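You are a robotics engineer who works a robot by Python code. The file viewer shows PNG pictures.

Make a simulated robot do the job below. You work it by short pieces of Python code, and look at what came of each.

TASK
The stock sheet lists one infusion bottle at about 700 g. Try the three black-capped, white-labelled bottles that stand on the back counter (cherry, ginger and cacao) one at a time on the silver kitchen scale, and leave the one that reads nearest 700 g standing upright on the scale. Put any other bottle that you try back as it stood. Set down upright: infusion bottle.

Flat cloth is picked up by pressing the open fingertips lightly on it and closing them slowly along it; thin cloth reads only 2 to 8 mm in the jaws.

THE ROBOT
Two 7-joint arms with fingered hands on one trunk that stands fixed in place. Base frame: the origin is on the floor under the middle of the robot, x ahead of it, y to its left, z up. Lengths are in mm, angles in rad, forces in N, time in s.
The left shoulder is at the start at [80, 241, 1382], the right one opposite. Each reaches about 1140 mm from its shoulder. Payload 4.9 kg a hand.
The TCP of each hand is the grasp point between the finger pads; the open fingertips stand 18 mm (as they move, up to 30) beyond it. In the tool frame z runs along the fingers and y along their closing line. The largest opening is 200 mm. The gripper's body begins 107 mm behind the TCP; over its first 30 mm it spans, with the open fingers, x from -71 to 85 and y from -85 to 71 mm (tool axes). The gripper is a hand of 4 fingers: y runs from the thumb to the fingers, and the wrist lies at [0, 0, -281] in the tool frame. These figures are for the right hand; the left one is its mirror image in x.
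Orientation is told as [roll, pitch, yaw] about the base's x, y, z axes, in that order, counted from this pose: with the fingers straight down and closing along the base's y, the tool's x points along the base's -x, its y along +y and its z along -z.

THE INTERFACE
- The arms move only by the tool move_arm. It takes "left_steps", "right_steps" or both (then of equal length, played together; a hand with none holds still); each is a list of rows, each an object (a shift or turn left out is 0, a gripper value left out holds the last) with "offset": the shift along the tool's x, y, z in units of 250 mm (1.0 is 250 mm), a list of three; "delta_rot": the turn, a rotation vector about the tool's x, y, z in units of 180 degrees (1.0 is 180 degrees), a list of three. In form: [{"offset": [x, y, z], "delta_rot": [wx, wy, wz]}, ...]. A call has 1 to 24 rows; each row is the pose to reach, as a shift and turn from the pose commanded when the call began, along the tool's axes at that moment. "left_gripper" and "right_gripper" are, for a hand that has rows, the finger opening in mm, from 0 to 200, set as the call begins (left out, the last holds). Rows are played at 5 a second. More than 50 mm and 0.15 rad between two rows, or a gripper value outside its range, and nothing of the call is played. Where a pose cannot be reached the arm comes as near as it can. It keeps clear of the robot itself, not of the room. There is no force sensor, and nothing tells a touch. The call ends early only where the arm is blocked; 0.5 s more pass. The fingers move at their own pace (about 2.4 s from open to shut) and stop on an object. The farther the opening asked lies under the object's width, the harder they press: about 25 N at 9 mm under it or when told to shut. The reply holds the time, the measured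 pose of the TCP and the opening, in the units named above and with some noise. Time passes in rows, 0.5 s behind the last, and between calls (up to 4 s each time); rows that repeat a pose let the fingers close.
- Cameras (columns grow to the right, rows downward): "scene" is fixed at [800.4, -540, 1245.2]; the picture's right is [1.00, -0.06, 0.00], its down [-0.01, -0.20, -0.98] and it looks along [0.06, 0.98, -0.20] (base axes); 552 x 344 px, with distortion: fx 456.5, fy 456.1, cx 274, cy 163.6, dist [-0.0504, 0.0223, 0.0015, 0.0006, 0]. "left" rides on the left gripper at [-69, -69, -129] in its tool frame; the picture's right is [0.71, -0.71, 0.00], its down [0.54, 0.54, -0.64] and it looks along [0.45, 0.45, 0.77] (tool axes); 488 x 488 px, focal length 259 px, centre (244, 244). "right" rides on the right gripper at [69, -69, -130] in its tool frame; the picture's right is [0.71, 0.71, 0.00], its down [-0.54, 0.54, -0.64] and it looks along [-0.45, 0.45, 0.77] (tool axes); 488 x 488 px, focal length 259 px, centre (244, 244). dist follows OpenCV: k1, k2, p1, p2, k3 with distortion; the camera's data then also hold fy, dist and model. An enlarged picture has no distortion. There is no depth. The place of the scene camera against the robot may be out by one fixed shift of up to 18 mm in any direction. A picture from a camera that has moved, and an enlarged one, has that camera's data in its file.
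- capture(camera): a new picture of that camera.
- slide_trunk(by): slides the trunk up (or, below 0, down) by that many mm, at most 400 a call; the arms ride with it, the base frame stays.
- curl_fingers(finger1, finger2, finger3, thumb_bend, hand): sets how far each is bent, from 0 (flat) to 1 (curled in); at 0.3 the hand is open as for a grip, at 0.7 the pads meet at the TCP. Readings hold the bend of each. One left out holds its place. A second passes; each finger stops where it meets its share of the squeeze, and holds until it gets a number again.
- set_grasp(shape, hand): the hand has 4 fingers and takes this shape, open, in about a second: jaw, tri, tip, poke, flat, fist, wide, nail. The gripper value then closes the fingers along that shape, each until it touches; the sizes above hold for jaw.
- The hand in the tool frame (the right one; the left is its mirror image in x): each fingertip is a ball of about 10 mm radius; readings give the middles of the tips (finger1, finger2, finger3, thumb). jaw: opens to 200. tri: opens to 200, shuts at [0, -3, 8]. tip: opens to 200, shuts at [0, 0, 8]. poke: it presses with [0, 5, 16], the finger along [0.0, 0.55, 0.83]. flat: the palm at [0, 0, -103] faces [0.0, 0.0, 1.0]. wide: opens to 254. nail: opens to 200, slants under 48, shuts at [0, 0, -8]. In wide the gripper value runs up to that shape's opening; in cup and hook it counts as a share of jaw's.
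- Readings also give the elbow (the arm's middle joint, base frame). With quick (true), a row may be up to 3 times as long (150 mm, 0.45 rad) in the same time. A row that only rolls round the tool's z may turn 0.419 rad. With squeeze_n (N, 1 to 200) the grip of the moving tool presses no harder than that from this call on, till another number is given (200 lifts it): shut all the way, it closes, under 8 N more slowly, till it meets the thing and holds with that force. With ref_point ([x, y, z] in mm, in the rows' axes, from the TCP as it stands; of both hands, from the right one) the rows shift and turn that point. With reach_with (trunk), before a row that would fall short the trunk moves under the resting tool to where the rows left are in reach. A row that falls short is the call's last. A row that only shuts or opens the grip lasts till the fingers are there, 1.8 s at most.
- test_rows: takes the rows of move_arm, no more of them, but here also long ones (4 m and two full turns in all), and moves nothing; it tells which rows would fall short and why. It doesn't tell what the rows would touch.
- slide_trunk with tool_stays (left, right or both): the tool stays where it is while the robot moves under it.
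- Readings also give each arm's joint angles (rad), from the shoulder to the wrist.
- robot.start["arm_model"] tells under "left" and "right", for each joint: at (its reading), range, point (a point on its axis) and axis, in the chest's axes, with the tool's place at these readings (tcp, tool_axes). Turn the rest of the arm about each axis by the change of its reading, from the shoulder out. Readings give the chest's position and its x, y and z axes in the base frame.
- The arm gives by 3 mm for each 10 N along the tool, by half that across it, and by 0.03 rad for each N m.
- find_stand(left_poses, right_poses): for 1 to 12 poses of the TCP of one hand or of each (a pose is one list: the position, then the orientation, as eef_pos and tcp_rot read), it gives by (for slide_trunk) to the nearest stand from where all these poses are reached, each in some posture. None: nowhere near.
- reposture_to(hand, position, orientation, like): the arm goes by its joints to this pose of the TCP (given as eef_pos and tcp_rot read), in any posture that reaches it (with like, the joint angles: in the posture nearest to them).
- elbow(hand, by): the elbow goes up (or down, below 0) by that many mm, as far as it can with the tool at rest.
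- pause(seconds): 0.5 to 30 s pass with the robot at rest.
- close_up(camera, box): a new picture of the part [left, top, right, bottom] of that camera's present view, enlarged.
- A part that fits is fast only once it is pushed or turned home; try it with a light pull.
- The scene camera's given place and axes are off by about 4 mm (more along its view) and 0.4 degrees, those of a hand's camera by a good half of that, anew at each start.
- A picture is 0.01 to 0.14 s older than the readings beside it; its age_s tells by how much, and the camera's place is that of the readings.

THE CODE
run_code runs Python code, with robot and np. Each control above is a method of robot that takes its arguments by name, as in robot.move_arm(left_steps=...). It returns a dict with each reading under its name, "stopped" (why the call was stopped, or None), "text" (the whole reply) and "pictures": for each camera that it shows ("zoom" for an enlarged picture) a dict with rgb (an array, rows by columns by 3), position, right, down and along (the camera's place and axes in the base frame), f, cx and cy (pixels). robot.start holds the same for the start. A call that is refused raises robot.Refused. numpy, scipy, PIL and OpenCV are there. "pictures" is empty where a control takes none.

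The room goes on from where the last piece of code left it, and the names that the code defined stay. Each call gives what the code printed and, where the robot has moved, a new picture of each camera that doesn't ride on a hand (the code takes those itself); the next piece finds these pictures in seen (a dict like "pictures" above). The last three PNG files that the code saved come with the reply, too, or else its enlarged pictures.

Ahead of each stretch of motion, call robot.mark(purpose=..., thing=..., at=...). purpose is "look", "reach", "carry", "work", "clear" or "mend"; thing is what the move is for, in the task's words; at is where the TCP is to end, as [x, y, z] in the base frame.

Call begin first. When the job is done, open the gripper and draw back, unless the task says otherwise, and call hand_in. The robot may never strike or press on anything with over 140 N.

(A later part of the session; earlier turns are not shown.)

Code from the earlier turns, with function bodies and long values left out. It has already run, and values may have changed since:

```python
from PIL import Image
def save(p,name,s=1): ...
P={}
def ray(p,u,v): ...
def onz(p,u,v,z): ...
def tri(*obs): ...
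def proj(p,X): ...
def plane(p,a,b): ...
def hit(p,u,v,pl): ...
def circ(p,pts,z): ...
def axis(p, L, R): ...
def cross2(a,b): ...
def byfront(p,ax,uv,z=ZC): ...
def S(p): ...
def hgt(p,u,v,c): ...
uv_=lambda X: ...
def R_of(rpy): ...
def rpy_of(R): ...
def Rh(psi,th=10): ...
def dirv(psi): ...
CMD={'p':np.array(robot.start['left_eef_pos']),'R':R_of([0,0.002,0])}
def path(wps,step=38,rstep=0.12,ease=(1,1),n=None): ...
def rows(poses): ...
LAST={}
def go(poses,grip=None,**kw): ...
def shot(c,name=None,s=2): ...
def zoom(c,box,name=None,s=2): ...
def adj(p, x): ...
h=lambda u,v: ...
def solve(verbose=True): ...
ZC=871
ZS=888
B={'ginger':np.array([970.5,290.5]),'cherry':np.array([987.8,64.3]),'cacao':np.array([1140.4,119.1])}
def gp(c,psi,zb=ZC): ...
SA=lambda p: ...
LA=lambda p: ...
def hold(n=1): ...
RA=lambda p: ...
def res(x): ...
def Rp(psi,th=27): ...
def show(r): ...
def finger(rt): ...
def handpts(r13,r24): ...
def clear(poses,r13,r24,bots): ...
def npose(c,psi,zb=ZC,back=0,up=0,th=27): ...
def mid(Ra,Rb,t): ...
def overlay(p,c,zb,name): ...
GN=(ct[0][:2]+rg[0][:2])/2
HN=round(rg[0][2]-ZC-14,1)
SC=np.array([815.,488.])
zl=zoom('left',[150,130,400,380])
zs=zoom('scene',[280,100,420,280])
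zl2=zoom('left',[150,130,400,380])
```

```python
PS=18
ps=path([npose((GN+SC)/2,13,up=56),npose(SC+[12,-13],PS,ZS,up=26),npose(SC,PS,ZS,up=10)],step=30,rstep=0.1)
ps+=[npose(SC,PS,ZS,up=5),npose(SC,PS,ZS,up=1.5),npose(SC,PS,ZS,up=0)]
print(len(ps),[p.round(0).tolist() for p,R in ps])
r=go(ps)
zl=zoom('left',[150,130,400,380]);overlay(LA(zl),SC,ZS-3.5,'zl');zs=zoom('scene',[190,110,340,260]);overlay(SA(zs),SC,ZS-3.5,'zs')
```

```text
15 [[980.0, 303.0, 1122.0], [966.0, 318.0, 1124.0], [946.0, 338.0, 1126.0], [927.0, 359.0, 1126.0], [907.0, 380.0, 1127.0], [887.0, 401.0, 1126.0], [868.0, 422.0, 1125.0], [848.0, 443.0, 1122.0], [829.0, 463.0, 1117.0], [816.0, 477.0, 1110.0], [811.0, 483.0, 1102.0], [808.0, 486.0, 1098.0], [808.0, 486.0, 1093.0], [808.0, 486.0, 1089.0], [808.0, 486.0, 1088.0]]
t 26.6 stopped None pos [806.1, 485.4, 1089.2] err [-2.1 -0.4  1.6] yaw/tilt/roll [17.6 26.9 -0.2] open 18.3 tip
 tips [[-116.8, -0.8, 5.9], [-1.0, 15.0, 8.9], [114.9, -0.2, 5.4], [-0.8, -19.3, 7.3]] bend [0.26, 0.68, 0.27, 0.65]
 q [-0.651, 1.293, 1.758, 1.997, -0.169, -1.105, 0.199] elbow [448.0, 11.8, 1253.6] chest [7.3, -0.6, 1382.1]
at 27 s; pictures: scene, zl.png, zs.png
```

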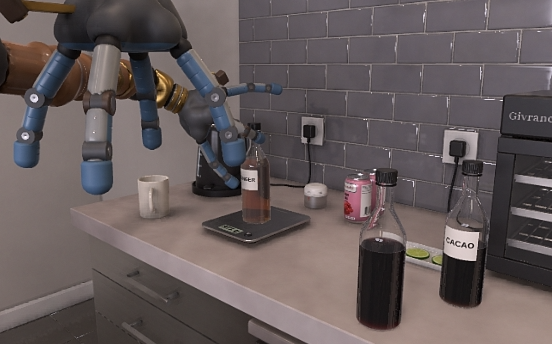

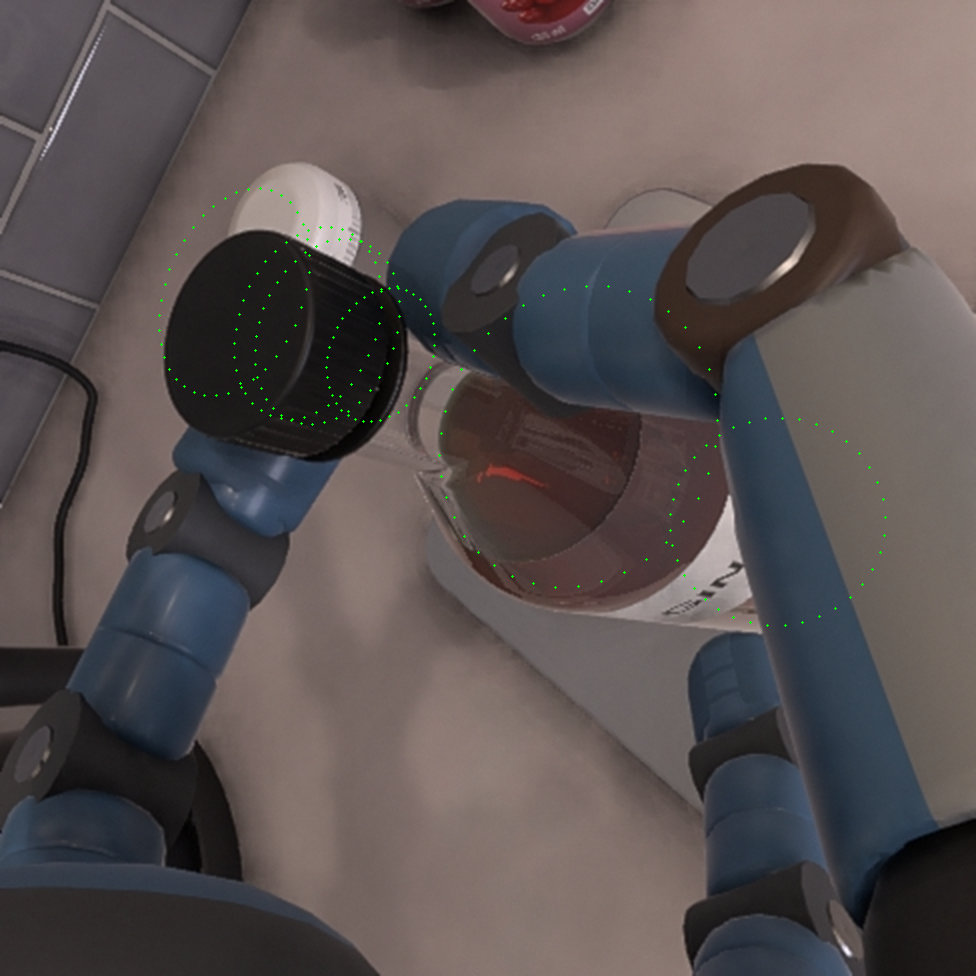

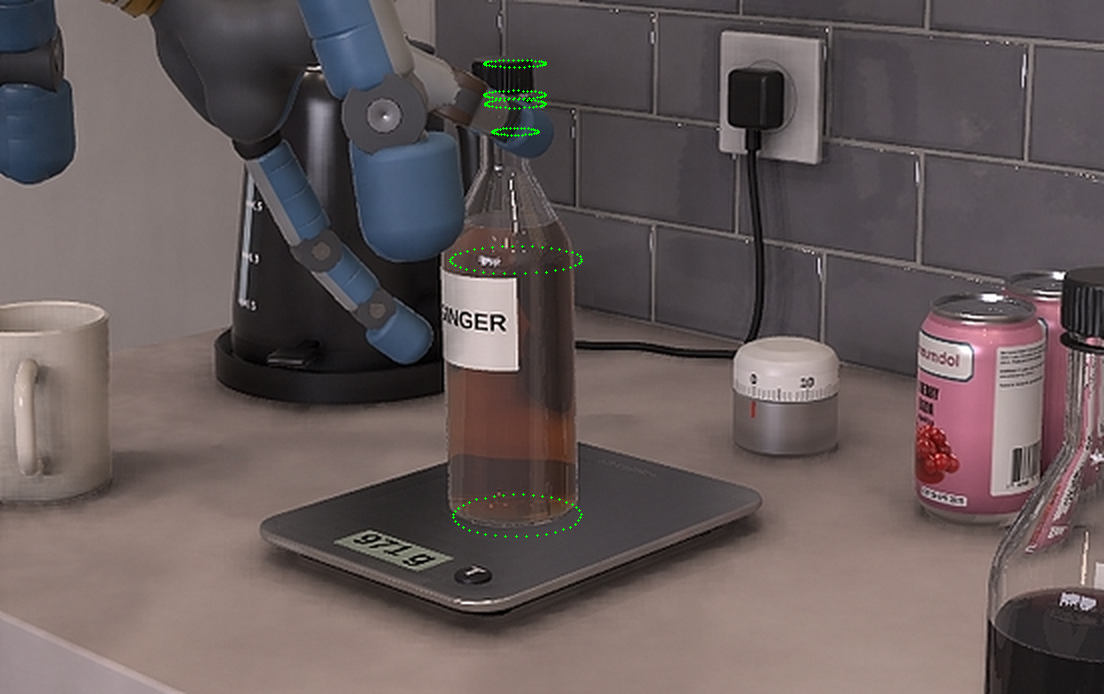

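```python
robot.mark(purpose='clear',thing='ginger infusion bottle',at=CMD['p'].round(0).tolist())
r=go(hold(1),grip=62)
d1=zoom('scene',[205,212,265,248])
r=robot.pause(seconds=1.2);show(r)
d2=zoom('scene',[205,212,265,248])
Image.fromarray(np.concatenate([d1['rgb'],d2['rgb']],1)).save('d.png')
zl=zoom('left',[150,130,400,380]);overlay(LA(zl),SC,ZS-3.5,'zl');zs=zoom('scene',[225,110,285,160],'zs')
```

```text
t 28.3 stopped None pos [806.0, 486.0, 1086.2] err [-2.2  0.2 -1.4] yaw/tilt/roll [17.7 27.  -0.1] open 62.2 tip
 tips [[-144.9, 0.5, -11.9], [0.0, 41.3, 8.2], [142.2, 0.8, -10.0], [-0.4, -41.4, 7.9]] bend [0.0, 0.58, 0.0, 0.57]
 q [-0.653, 1.29, 1.758, 1.995, -0.169, -1.103, 0.199] elbow [445.5, 14.3, 1251.1] chest [7.4, -0.3, 1381.9]
t 29.5 stopped None pos [806.0, 486.0, 1086.2] err [-2.2  0.2 -1.4] yaw/tilt/roll [17.7 27.  -0.1] open 62.1 tip
 tips [[-146.0, 0.2, -12.8], [0.0, 41.3, 8.2], [145.3, -0.6, -13.3], [-0.4, -41.4, 7.9]] bend [0.0, 0.58, 0.0, 0.57]
 q [-0.653, 1.29, 1.758, 1.995, -0.169, -1.103, 0.199] elbow [445.5, 14.3, 1251.1] chest [7.4, -0.3, 1381.9]
at 29 s; pictures: scene, d.png, zl.png, zs.png
```

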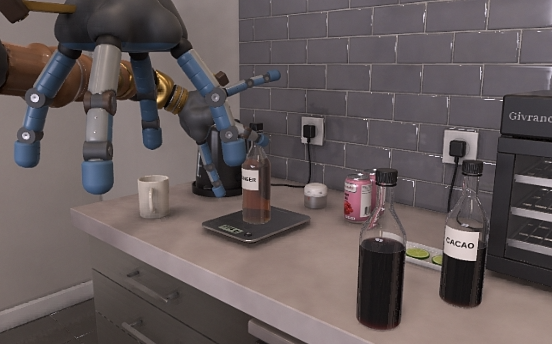

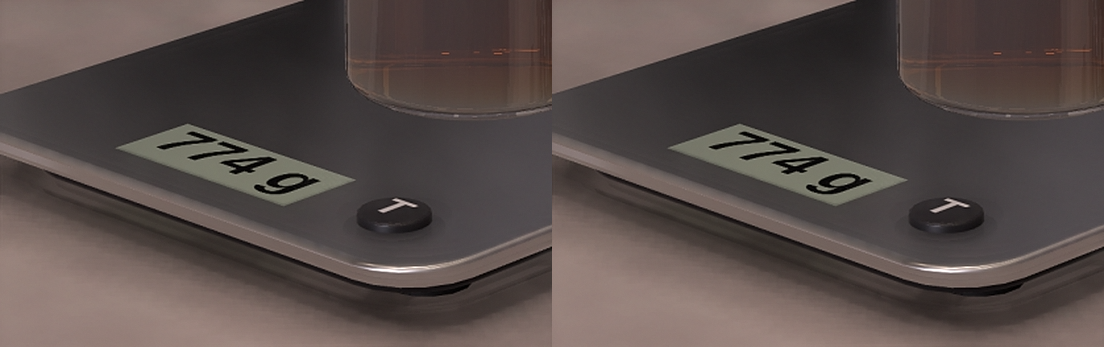

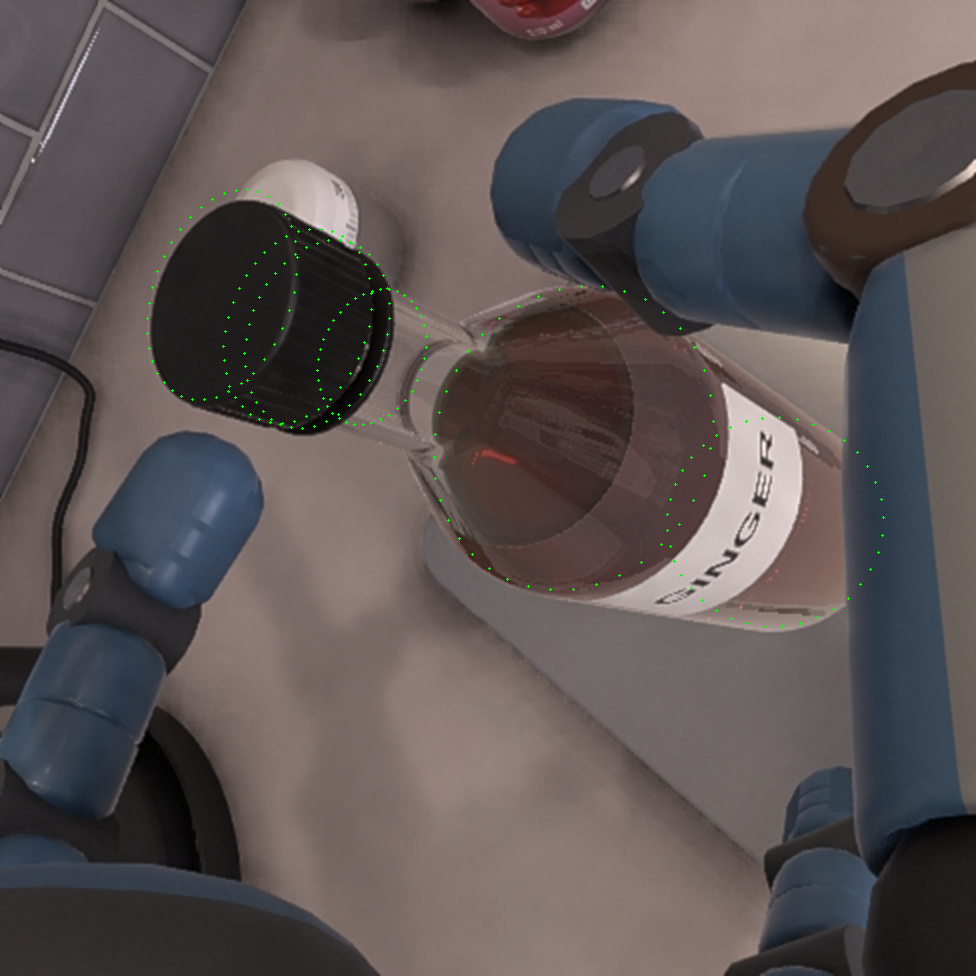

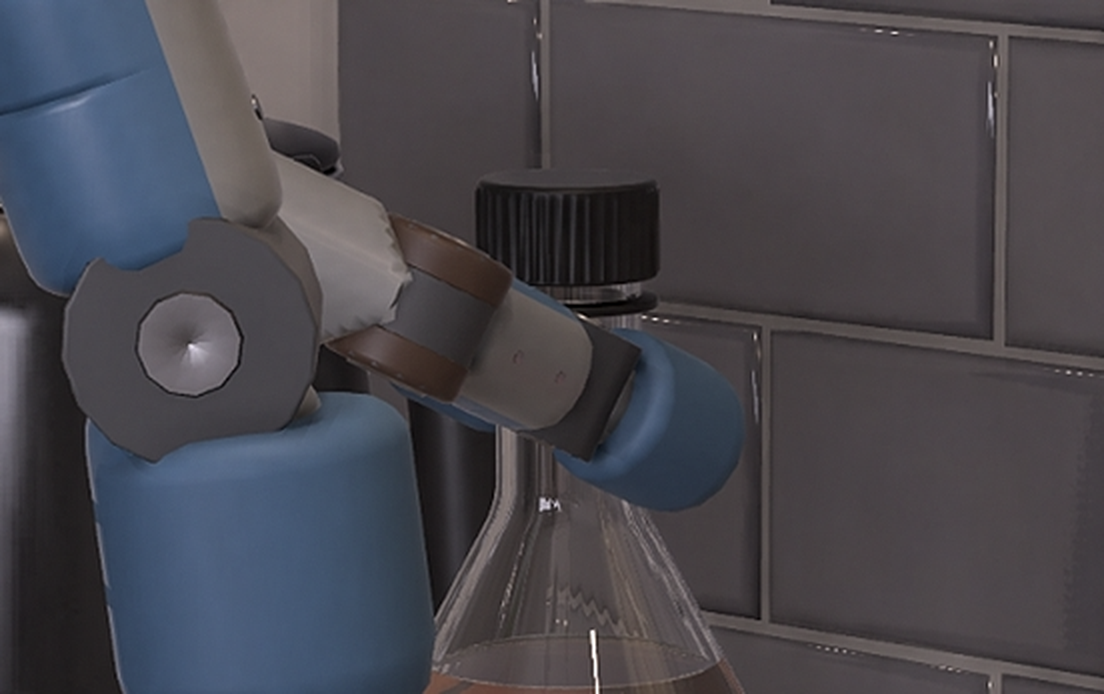

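```python
W={'ginger':774}
ct=tri((LA(zl),*h(224,300)),(SA(zs),*h(568,179)));print(ct)
c=ct[0][:2]
for uv,hh in [((725,385),128),((799,432),81)]:
    X=onz(LA(zl),*h(*uv),ZS+hh);e=X[:2]-c;print(X.round(1),np.linalg.norm(e).round(1),np.degrees(np.arctan2(e[1],e[0])).round(1))
print('orig',np.degrees(np.arctan2(257.3-290.7,973.2-970.5)))
Rm=R_of(LAST['left_tcp_rot']);pm=np.array(LAST['left_eef_pos'])
print('neck in tool',(Rm.T@(np.r_[c,ZS+HN]-pm)).round(1))
```

```text
(array([ 813. ,  485.5, 1120. ]), [0.5, 0.5])
[ 815.9  452.9 1016. ] 32.7 -84.8
[816.1 452.7 969. ] 32.9 -84.6
orig -85.37835499380687
neck in tool [-1.  -2.6  6.8]
at 29 s; pictures: none, as the robot has not moved
```

```python
CMD['p']=CMD['p']+[-1.6,0.2,-0.6]   # standing offset between my book-keeping and the readings
def npose(c,psi,zb=ZC,back=0,up=0,th=27):
    R=Rp(psi,th);return (np.r_[c,zb+HN+up]-10*R[:,2]-back*dirv(psi)+1.0*R[:,1],R)
g=npose(c,PS,ZS);print(g[0]-CMD['p'])
robot.mark(purpose='reach',thing='ginger infusion bottle',at=g[0].round(0).tolist())
r=go([g]*6,grip=0)
zl=zoom('left',[150,130,400,380]);overlay(LA(zl),c,ZS-3,'zl')
```

```text
[-2.40381212 -2.2996158   1.507981  ]
t 31.1 stopped None pos [804.0, 483.6, 1089.7] err [-0.2 -0.1  1.2] yaw/tilt/roll [17.7 27.  -0.1] open 17.7 tip
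 tips [[-146.0, 0.2, -12.8], [-1.3, 20.7, 9.5], [145.3, -0.6, -13.3], [-0.5, -20.7, 8.0]] bend [0.0, 0.65, 0.0, 0.66]
 q [-0.658, 1.292, 1.759, 2.004, -0.169, -1.107, 0.199] elbow [442.4, 8.8, 1249.7] chest [7.4, -0.5, 1382.0]
at 31 s; pictures: scene, zl.png
```

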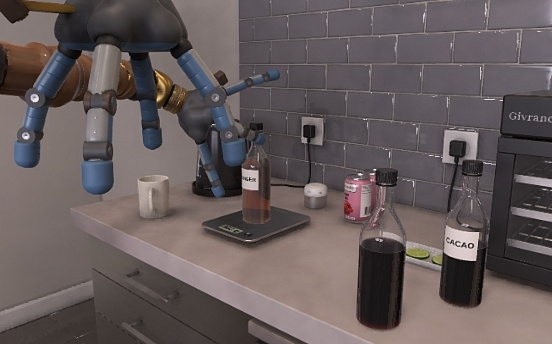

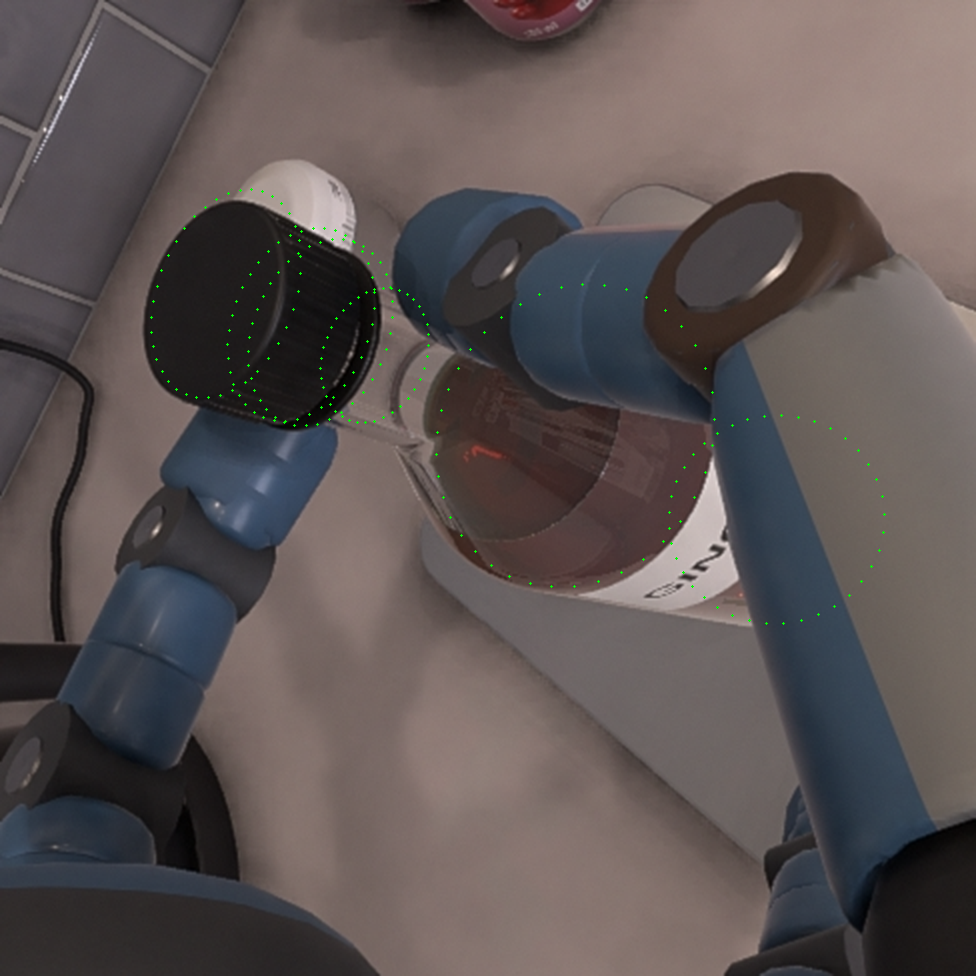

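```python
zl=zoom('left',[150,130,400,380]);overlay(LA(zl),c,ZS-3,'zl')
print(robot.test_rows(left_steps=rows(hold(1)))['text'])
g0=B['ginger']
ps=path([npose(c+[3,-3],PS,ZS,up=22),npose((g0+c)/2,17,up=55),npose(g0+[-10,12],16,up=34),npose(g0,16,up=11)],step=30,rstep=0.1)
ps+=[npose(g0,16,up=6),npose(g0,16,up=2),npose(g0,16,up=0.5)]
print(len(ps),[p.round(0).tolist() for p,R in ps])
```

```text
every row is in reach
left fingertips at the last pose, as now bent (base frame): [[856.0, 501.0, 1224.0], [806.0, 506.0, 1084.0], [731.0, 460.0, 964.0], [819.0, 466.0, 1084.0]]
16 [[805.0, 483.0, 1098.0], [811.0, 477.0, 1114.0], [828.0, 456.0, 1121.0], [845.0, 434.0, 1124.0], [862.0, 413.0, 1126.0], [879.0, 391.0, 1127.0], [896.0, 370.0, 1126.0], [914.0, 348.0, 1123.0], [931.0, 327.0, 1117.0], [947.0, 306.0, 1109.0], [957.0, 295.0, 1097.0], [960.0, 291.0, 1087.0], [962.0, 289.0, 1083.0], [962.0, 289.0, 1078.0], [962.0, 289.0, 1074.0], [962.0, 289.0, 1072.0]]
at 31 s; pictures: scene, zl.png
```

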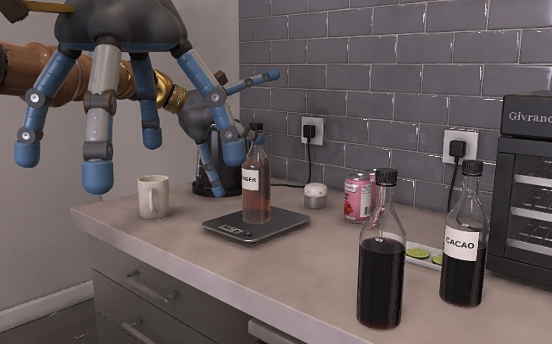

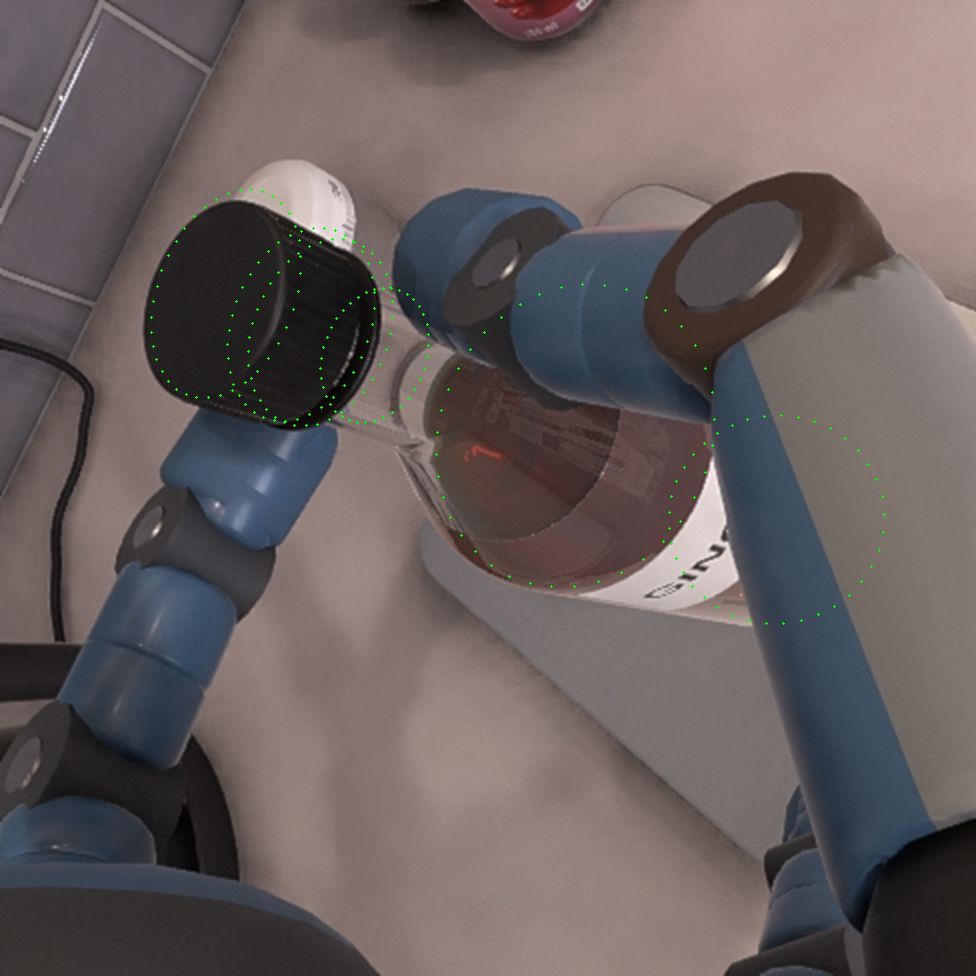

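```python
robot.mark(purpose='carry',thing='ginger infusion bottle',at=npose(g0,16)[0].round(0).tolist())
r=go([npose(c,PS,ZS,up=u) for u in (3,9,17,24)])
zl=zoom('left',[150,130,400,380]);overlay(LA(zl),c,ZS-3+24,'zl');zs=zoom('scene',[190,100,340,260]);overlay(SA(zs),c,ZS-3+24,'zs')
```

```text
t 32.5 stopped None pos [803.1, 484.7, 1112.4] err [-1.1  1.  -0.1] yaw/tilt/roll [17.8 27.3  0. ] open 18.8 tip
 tips [[-117.5, -0.5, 4.9], [0.4, 18.2, 7.8], [116.9, -0.3, 5.3], [-0.1, -19.2, 7.8]] bend [0.24, 0.67, 0.25, 0.66]
 q [-0.656, 1.328, 1.731, 2.026, -0.218, -1.126, 0.202] elbow [448.0, 12.1, 1268.9] chest [8.1, 0.4, 1383.9]
at 33 s; pictures: scene, zl.png, zs.png
```

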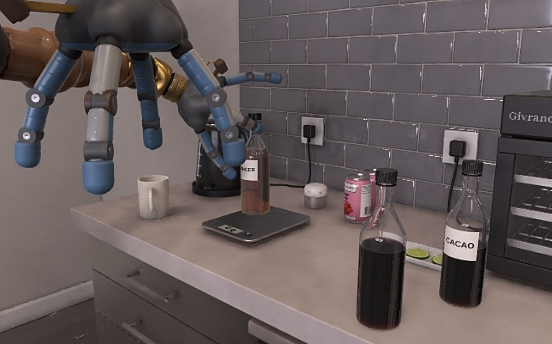

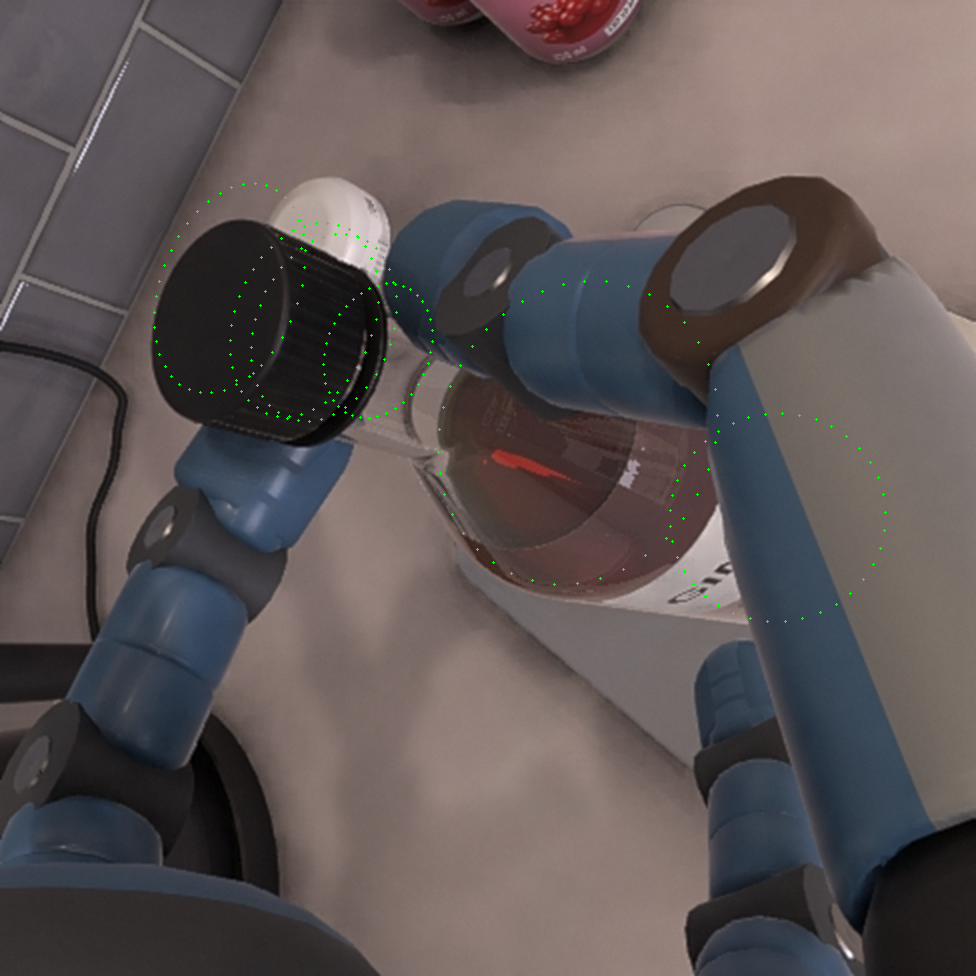

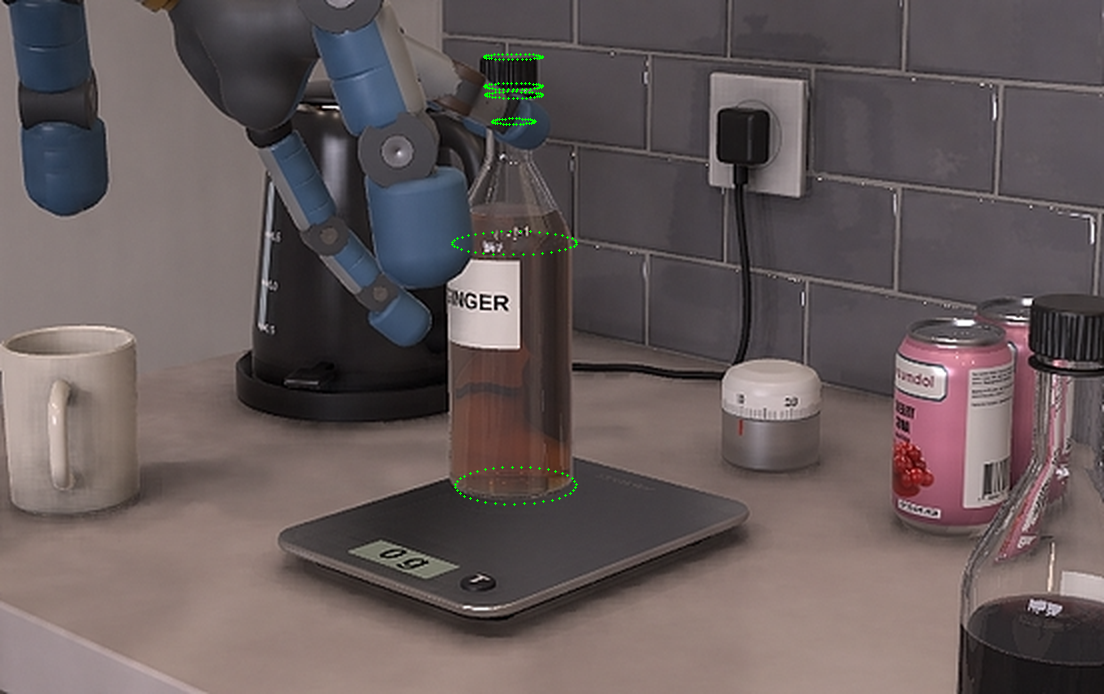

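```python
g1=g0+2.5*dirv(17)[:2]   # the neck settles 2-3 mm toward the palm
ps=path([npose((g0+c)/2,17,up=55),npose(g1+[-10,12],17,up=34),npose(g1,17,up=11)],step=30,rstep=0.1)
ps+=[npose(g1,17,up=6),npose(g1,17,up=2),npose(g1,17,up=0)]
r=go(ps)
zl=zoom('left',[150,130,400,380]);overlay(LA(zl),g0,ZC-3,'zl');zs=zoom('scene',[280,120,420,280]);overlay(SA(zs),g0,ZC-3,'zs')
zr=zoom('right',[220,285,310,415],'zr')
```

```text
t 36.0 stopped None pos [965.0, 289.7, 1072.3] err [0.9 0.1 0.8] yaw/tilt/roll [17.2 26.9 -0.1] open 18.5 tip
 tips [[-116.2, 1.1, 6.1], [-0.7, 17.5, 7.8], [115.7, -0.1, 6.3], [-0.1, -18.4, 8.0]] bend [0.26, 0.67, 0.26, 0.66]
 q [-0.812, 1.375, 1.768, 1.583, -0.386, -0.555, 0.422] elbow [409.7, -47.2, 1288.6] chest [9.4, -1.1, 1383.6]
at 36 s; pictures: scene, zl.png, zs.png, zr.png
```

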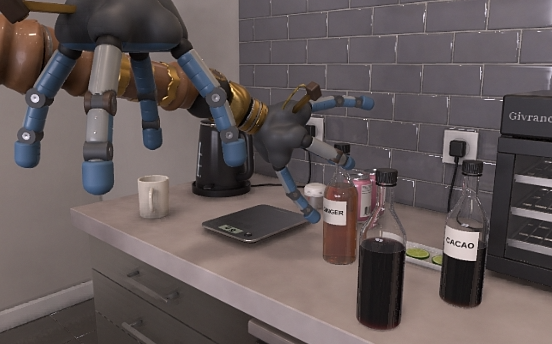

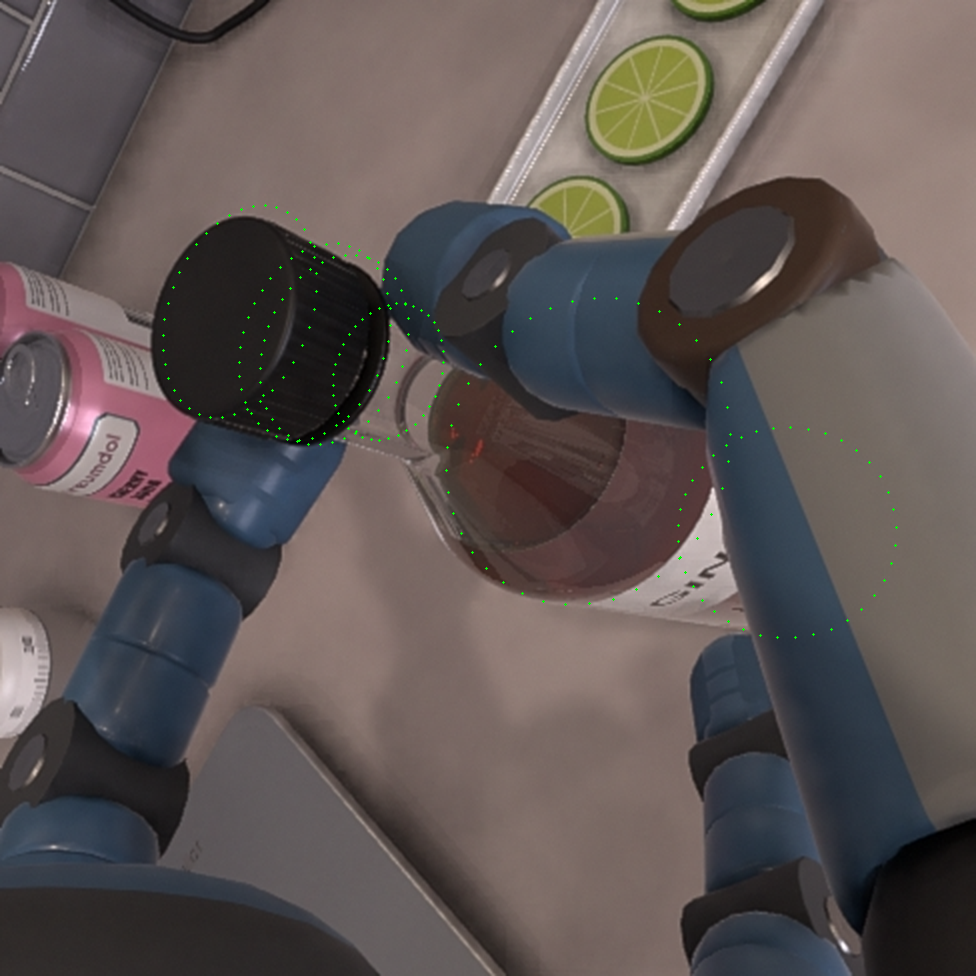

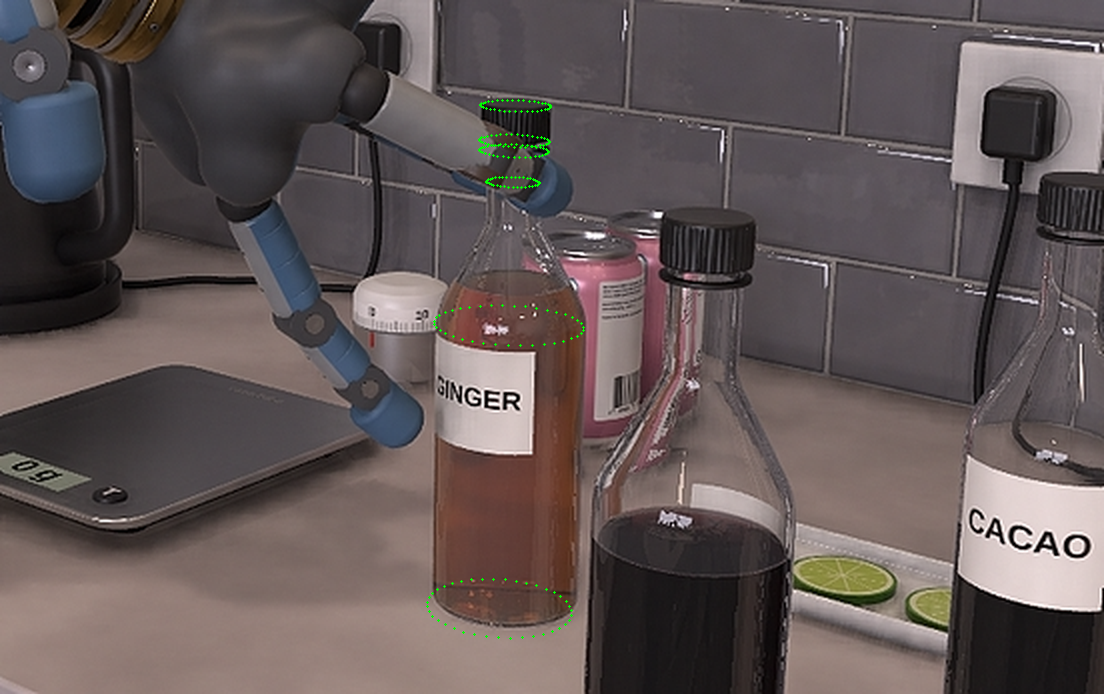

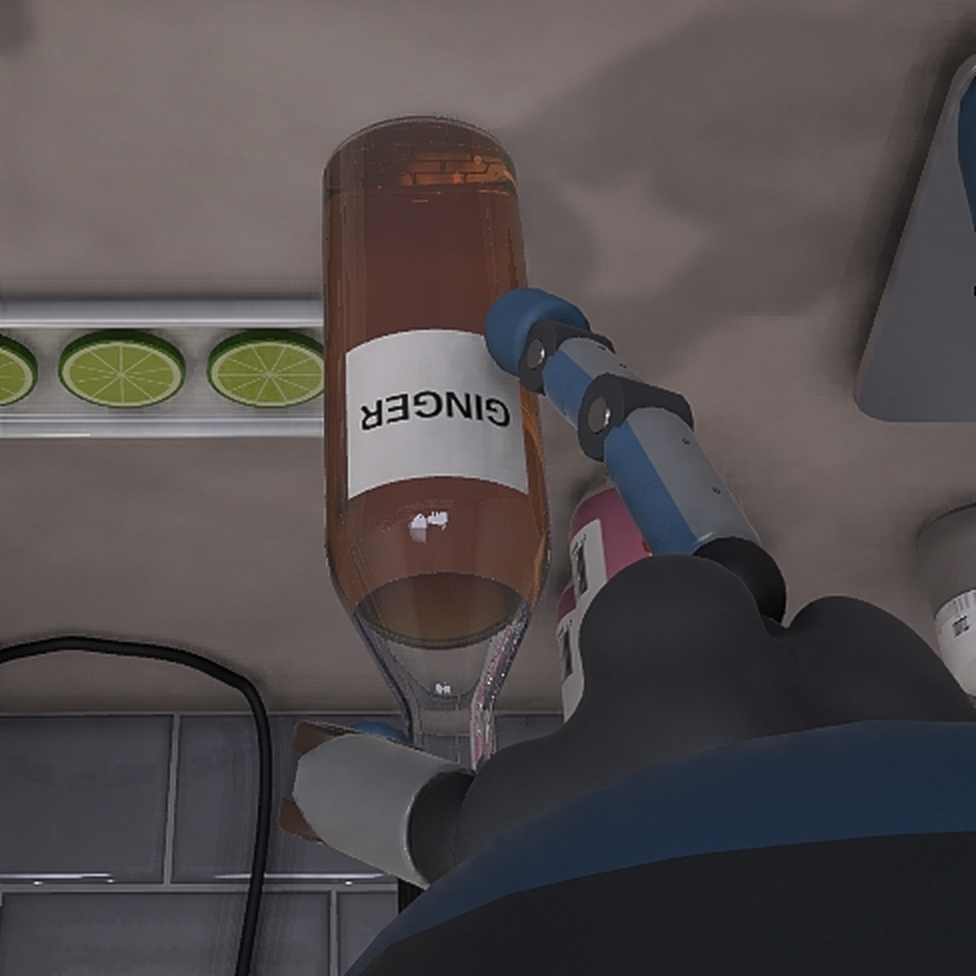

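```python
PK=-22;k=B['cacao']
bots={'ginger':g0,'cherry':B['cherry'],'cacao':k}
base=CMD['p'].copy()
first=[(base+[0,0,-1],CMD['R'])]*2
sv=dict(CMD)
ps=first+path([npose(g0,14,back=50,up=14),npose(np.array([925,232.]),-6,up=48),npose(np.array([985,183.]),-20,up=58),npose(k,PK,back=85,up=42),npose(k,PK,back=52,up=20)],step=30,rstep=0.11)
print(len(ps));clear(ps,146,42,bots)
print([p.round(0).tolist() for p,R in ps])
fin=[npose(k,PK,back=b_,up=b_*0.38) for b_ in (40,20,0)]
clear(fin,146,42,bots)
print(robot.test_rows(left_steps=rows(ps+fin[-1:]))['text'])
```

```text
17
  ginger [18, 18, 17, 22, 39, 30, 21, 17, 15, 18, 26, 34, 44, 49, 45, 43, 43]
  cherry [118, 118, 120, 126, 132, 129, 122, 114, 95, 73, 54, 37, 25, 19, 12, 10, 11]
  cacao [164, 164, 172, 187, 204, 206, 205, 203, 191, 168, 145, 118, 92, 66, 51, 43, 40]
  counter [56, 56, 59, 62, 72, 83, 95, 104, 110, 113, 115, 112, 107, 98, 88, 80, 77]
[[964.0, 290.0, 1071.0], [964.0, 290.0, 1071.0], [954.0, 288.0, 1073.0], [934.0, 285.0, 1077.0], [913.0, 276.0, 1087.0], [913.0, 265.0, 1098.0], [914.0, 251.0, 1109.0], [916.0, 236.0, 1119.0], [929.0, 218.0, 1124.0], [952.0, 201.0, 1128.0], [977.0, 187.0, 1130.0], [1003.0, 175.0, 1127.0], [1030.0, 164.0, 1121.0], [1056.0, 154.0, 1113.0], [1072.0, 148.0, 1103.0], [1081.0, 144.0, 1095.0], [1084.0, 143.0, 1092.0]]
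  ginger [47, 57, 65]
  cherry [14, 20, 25]
  cacao [31, 21, 18]
  counter [72, 65, 57]
every row is in reach
left fingertips at the last pose, as now bent (base frame): [[1186.0, 102.0, 1173.0], [1146.0, 138.0, 1069.0], [1089.0, 141.0, 966.0], [1133.0, 104.0, 1069.0]]
at 36 s; pictures: scene
```

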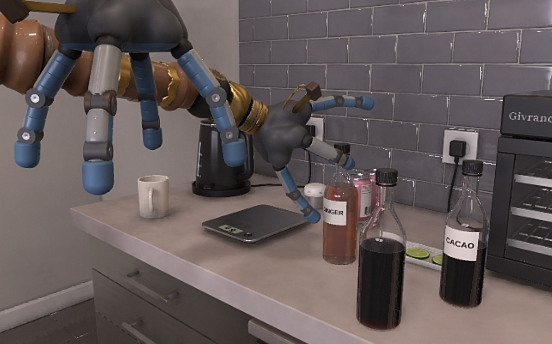

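```python
PK=-25
ps=first+path([npose(g0,15,back=50,up=22),npose(np.array([918,240.]),-4,up=66),npose(np.array([985,186.]),-21,up=82),npose(k,PK,back=75,up=66),npose(k,PK,back=38,up=32)],step=30,rstep=0.11)
print(len(ps));clear(ps,146,42,bots)
fin=[npose(k,PK,back=b_,up=b_*0.84) for b_ in (28,14,0)]
clear(fin,146,42,bots)
print(robot.test_rows(left_steps=rows(ps+fin[-1:]))['text'])
```

```text
18
  ginger [18, 18, 17, 21, 39, 33, 30, 32, 30, 35, 44, 46, 45, 50, 56, 54, 54, 54]
  cherry [118, 118, 119, 124, 130, 131, 128, 125, 109, 89, 72, 58, 48, 43, 38, 29, 25, 24]
  cacao [164, 164, 172, 187, 206, 210, 211, 212, 201, 180, 157, 132, 105, 79, 53, 38, 32, 30]
  counter [56, 56, 60, 66, 80, 95, 111, 123, 131, 136, 139, 138, 134, 128, 117, 103, 93, 89]
  ginger [54, 56, 58]
  cherry [25, 26, 29]
  cacao [24, 18, 18]
  counter [80, 69, 57]
every row is in reach
left fingertips at the last pose, as now bent (base frame): [[1185.0, 99.0, 1173.0], [1147.0, 137.0, 1069.0], [1090.0, 144.0, 966.0], [1132.0, 105.0, 1068.0]]
at 36 s; pictures: scene
```

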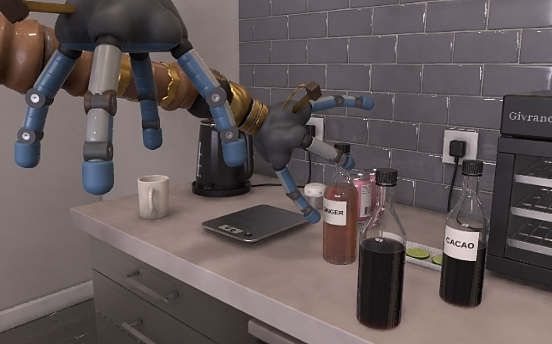

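```python
robot.mark(purpose='clear',thing='ginger infusion bottle',at=npose(g0,15,back=50,up=22)[0].round(0).tolist())
r=go(hold(1),grip=62)
assert r['left_opening']>50
robot.mark(purpose='reach',thing='cacao infusion bottle',at=npose(k,PK)[0].round(0).tolist())
r=go(ps[2:])
pl=shot('left','left')
u=proj(LA(pl),np.r_[k,ZC+215]);zl=zoom('left',[int(u[0]-55),int(u[1]-55),int(u[0]+55),int(u[1]+55)]);overlay(LA(zl),k,ZC-3.5,'zl')
u=proj(SA(P['scene']),np.r_[k,ZC+210]);zs=zoom('scene',[int(u[0]-40),int(u[1]-25),int(u[0]+40),int(u[1]+25)]);overlay(SA(zs),k,ZC-3.5,'zs')
```

```text
t 37.7 stopped None pos [963.5, 289.5, 1071.6] err [-0.6 -0.1  0.1] yaw/tilt/roll [17.3 26.9 -0.1] open 60.5 tip
 tips [[-144.0, 0.6, -10.9], [0.7, 39.4, 8.6], [146.1, 0.6, -12.4], [-0.6, -40.7, 7.8]] bend [0.0, 0.58, 0.0, 0.58]
 q [-0.812, 1.374, 1.768, 1.583, -0.382, -0.553, 0.422] elbow [412.2, -46.7, 1287.5] chest [8.2, -1.3, 1384.0]
t 41.4 stopped None pos [1098.7, 139.0, 1103.5] err [ 0.4 -0.8 -0. ] yaw/tilt/roll [-25.2  26.6  -0.2] open 60.2 tip
 tips [[-146.7, 0.1, -13.9], [0.7, 39.4, 8.6], [146.1, 0.6, -12.4], [-0.6, -40.7, 7.8]] bend [0.0, 0.58, 0.0, 0.58]
 q [-0.471, 1.356, 1.564, 0.979, -0.298, -0.97, 0.187] elbow [485.0, 79.7, 1288.5] chest [8.2, -0.6, 1384.2]
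at 41 s; pictures: scene, left.png, zl.png, zs.png
```

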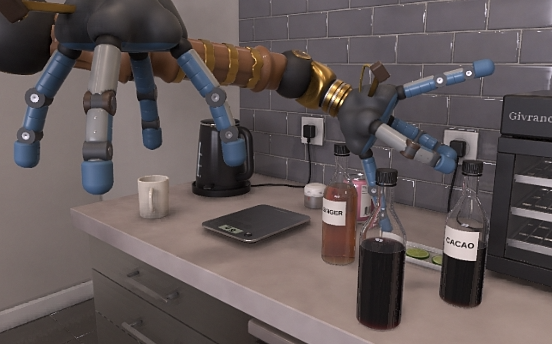

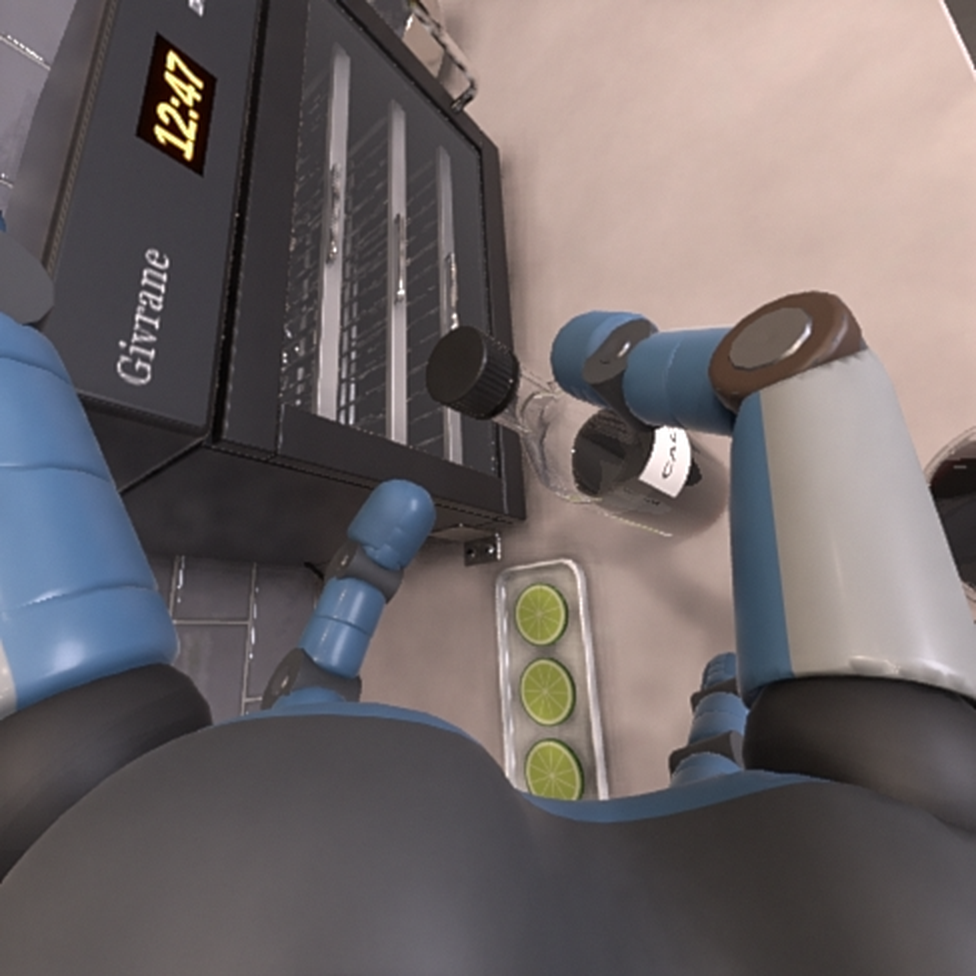

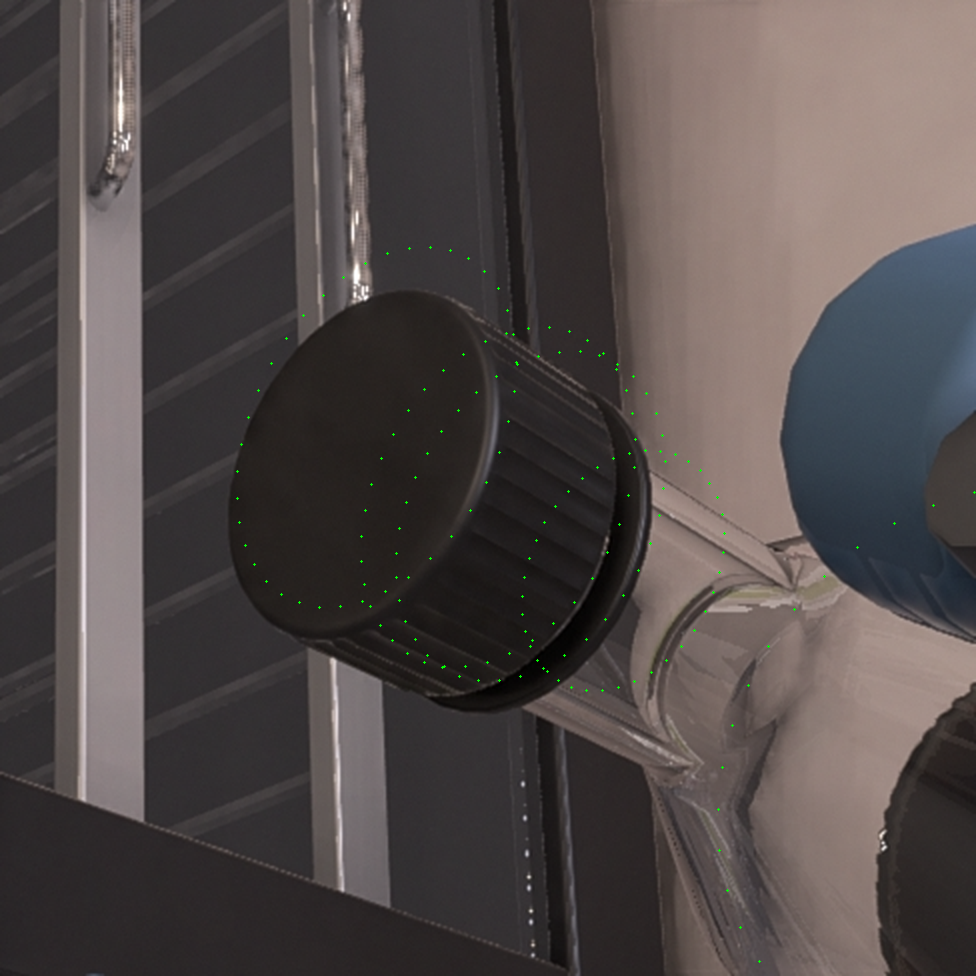

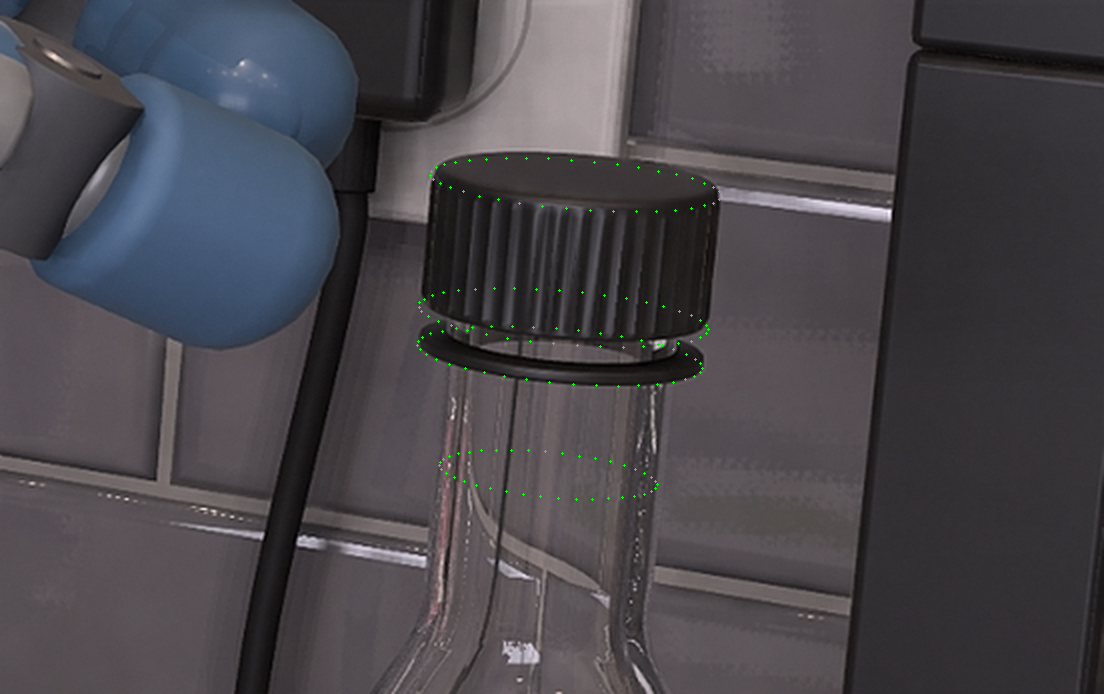

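```python
ct=tri((LA(zl),*h(363,464)),(SA(zs),*h(575,181)));print(ct)
k=ct[0][:2].copy();B['cacao']=k;bots['cacao']=k
ps=[npose(k,PK,back=b_,up=b_*0.84) for b_ in (32,22,12,4,0)]
r=go(ps)
zl=zoom('left',[150,130,400,380]);overlay(LA(zl),k,ZC-3.5,'zl');zs=zoom('scene',[330,80,530,240],'zs')
Rm=R_of(LAST['left_tcp_rot']);pm=np.array(LAST['left_eef_pos'])
print('neck in tool',(Rm.T@(np.r_[k,ZC+HN]-pm)).round(1))
```

```text
(array([1141.2,  121.8, 1100.6]), [0.9, 0.9])
t 43.2 stopped None pos [1133.2, 127.5, 1071.0] err [-0.3  1.  -0.5] yaw/tilt/roll [-24.9  26.9  -0.1] open 60.2 tip
 tips [[-146.7, 0.1, -13.9], [0.7, 39.4, 8.6], [146.1, 0.6, -12.4], [-0.6, -40.7, 7.8]] bend [0.0, 0.58, 0.0, 0.58]
 q [-0.34, 1.333, 1.543, 0.674, -0.316, -0.794, 0.23] elbow [504.5, 135.3, 1281.3] chest [8.4, -0.4, 1384.2]
neck in tool [-0.8 -1.8 10.4]
at 43 s; pictures: scene, zl.png, zs.png
```

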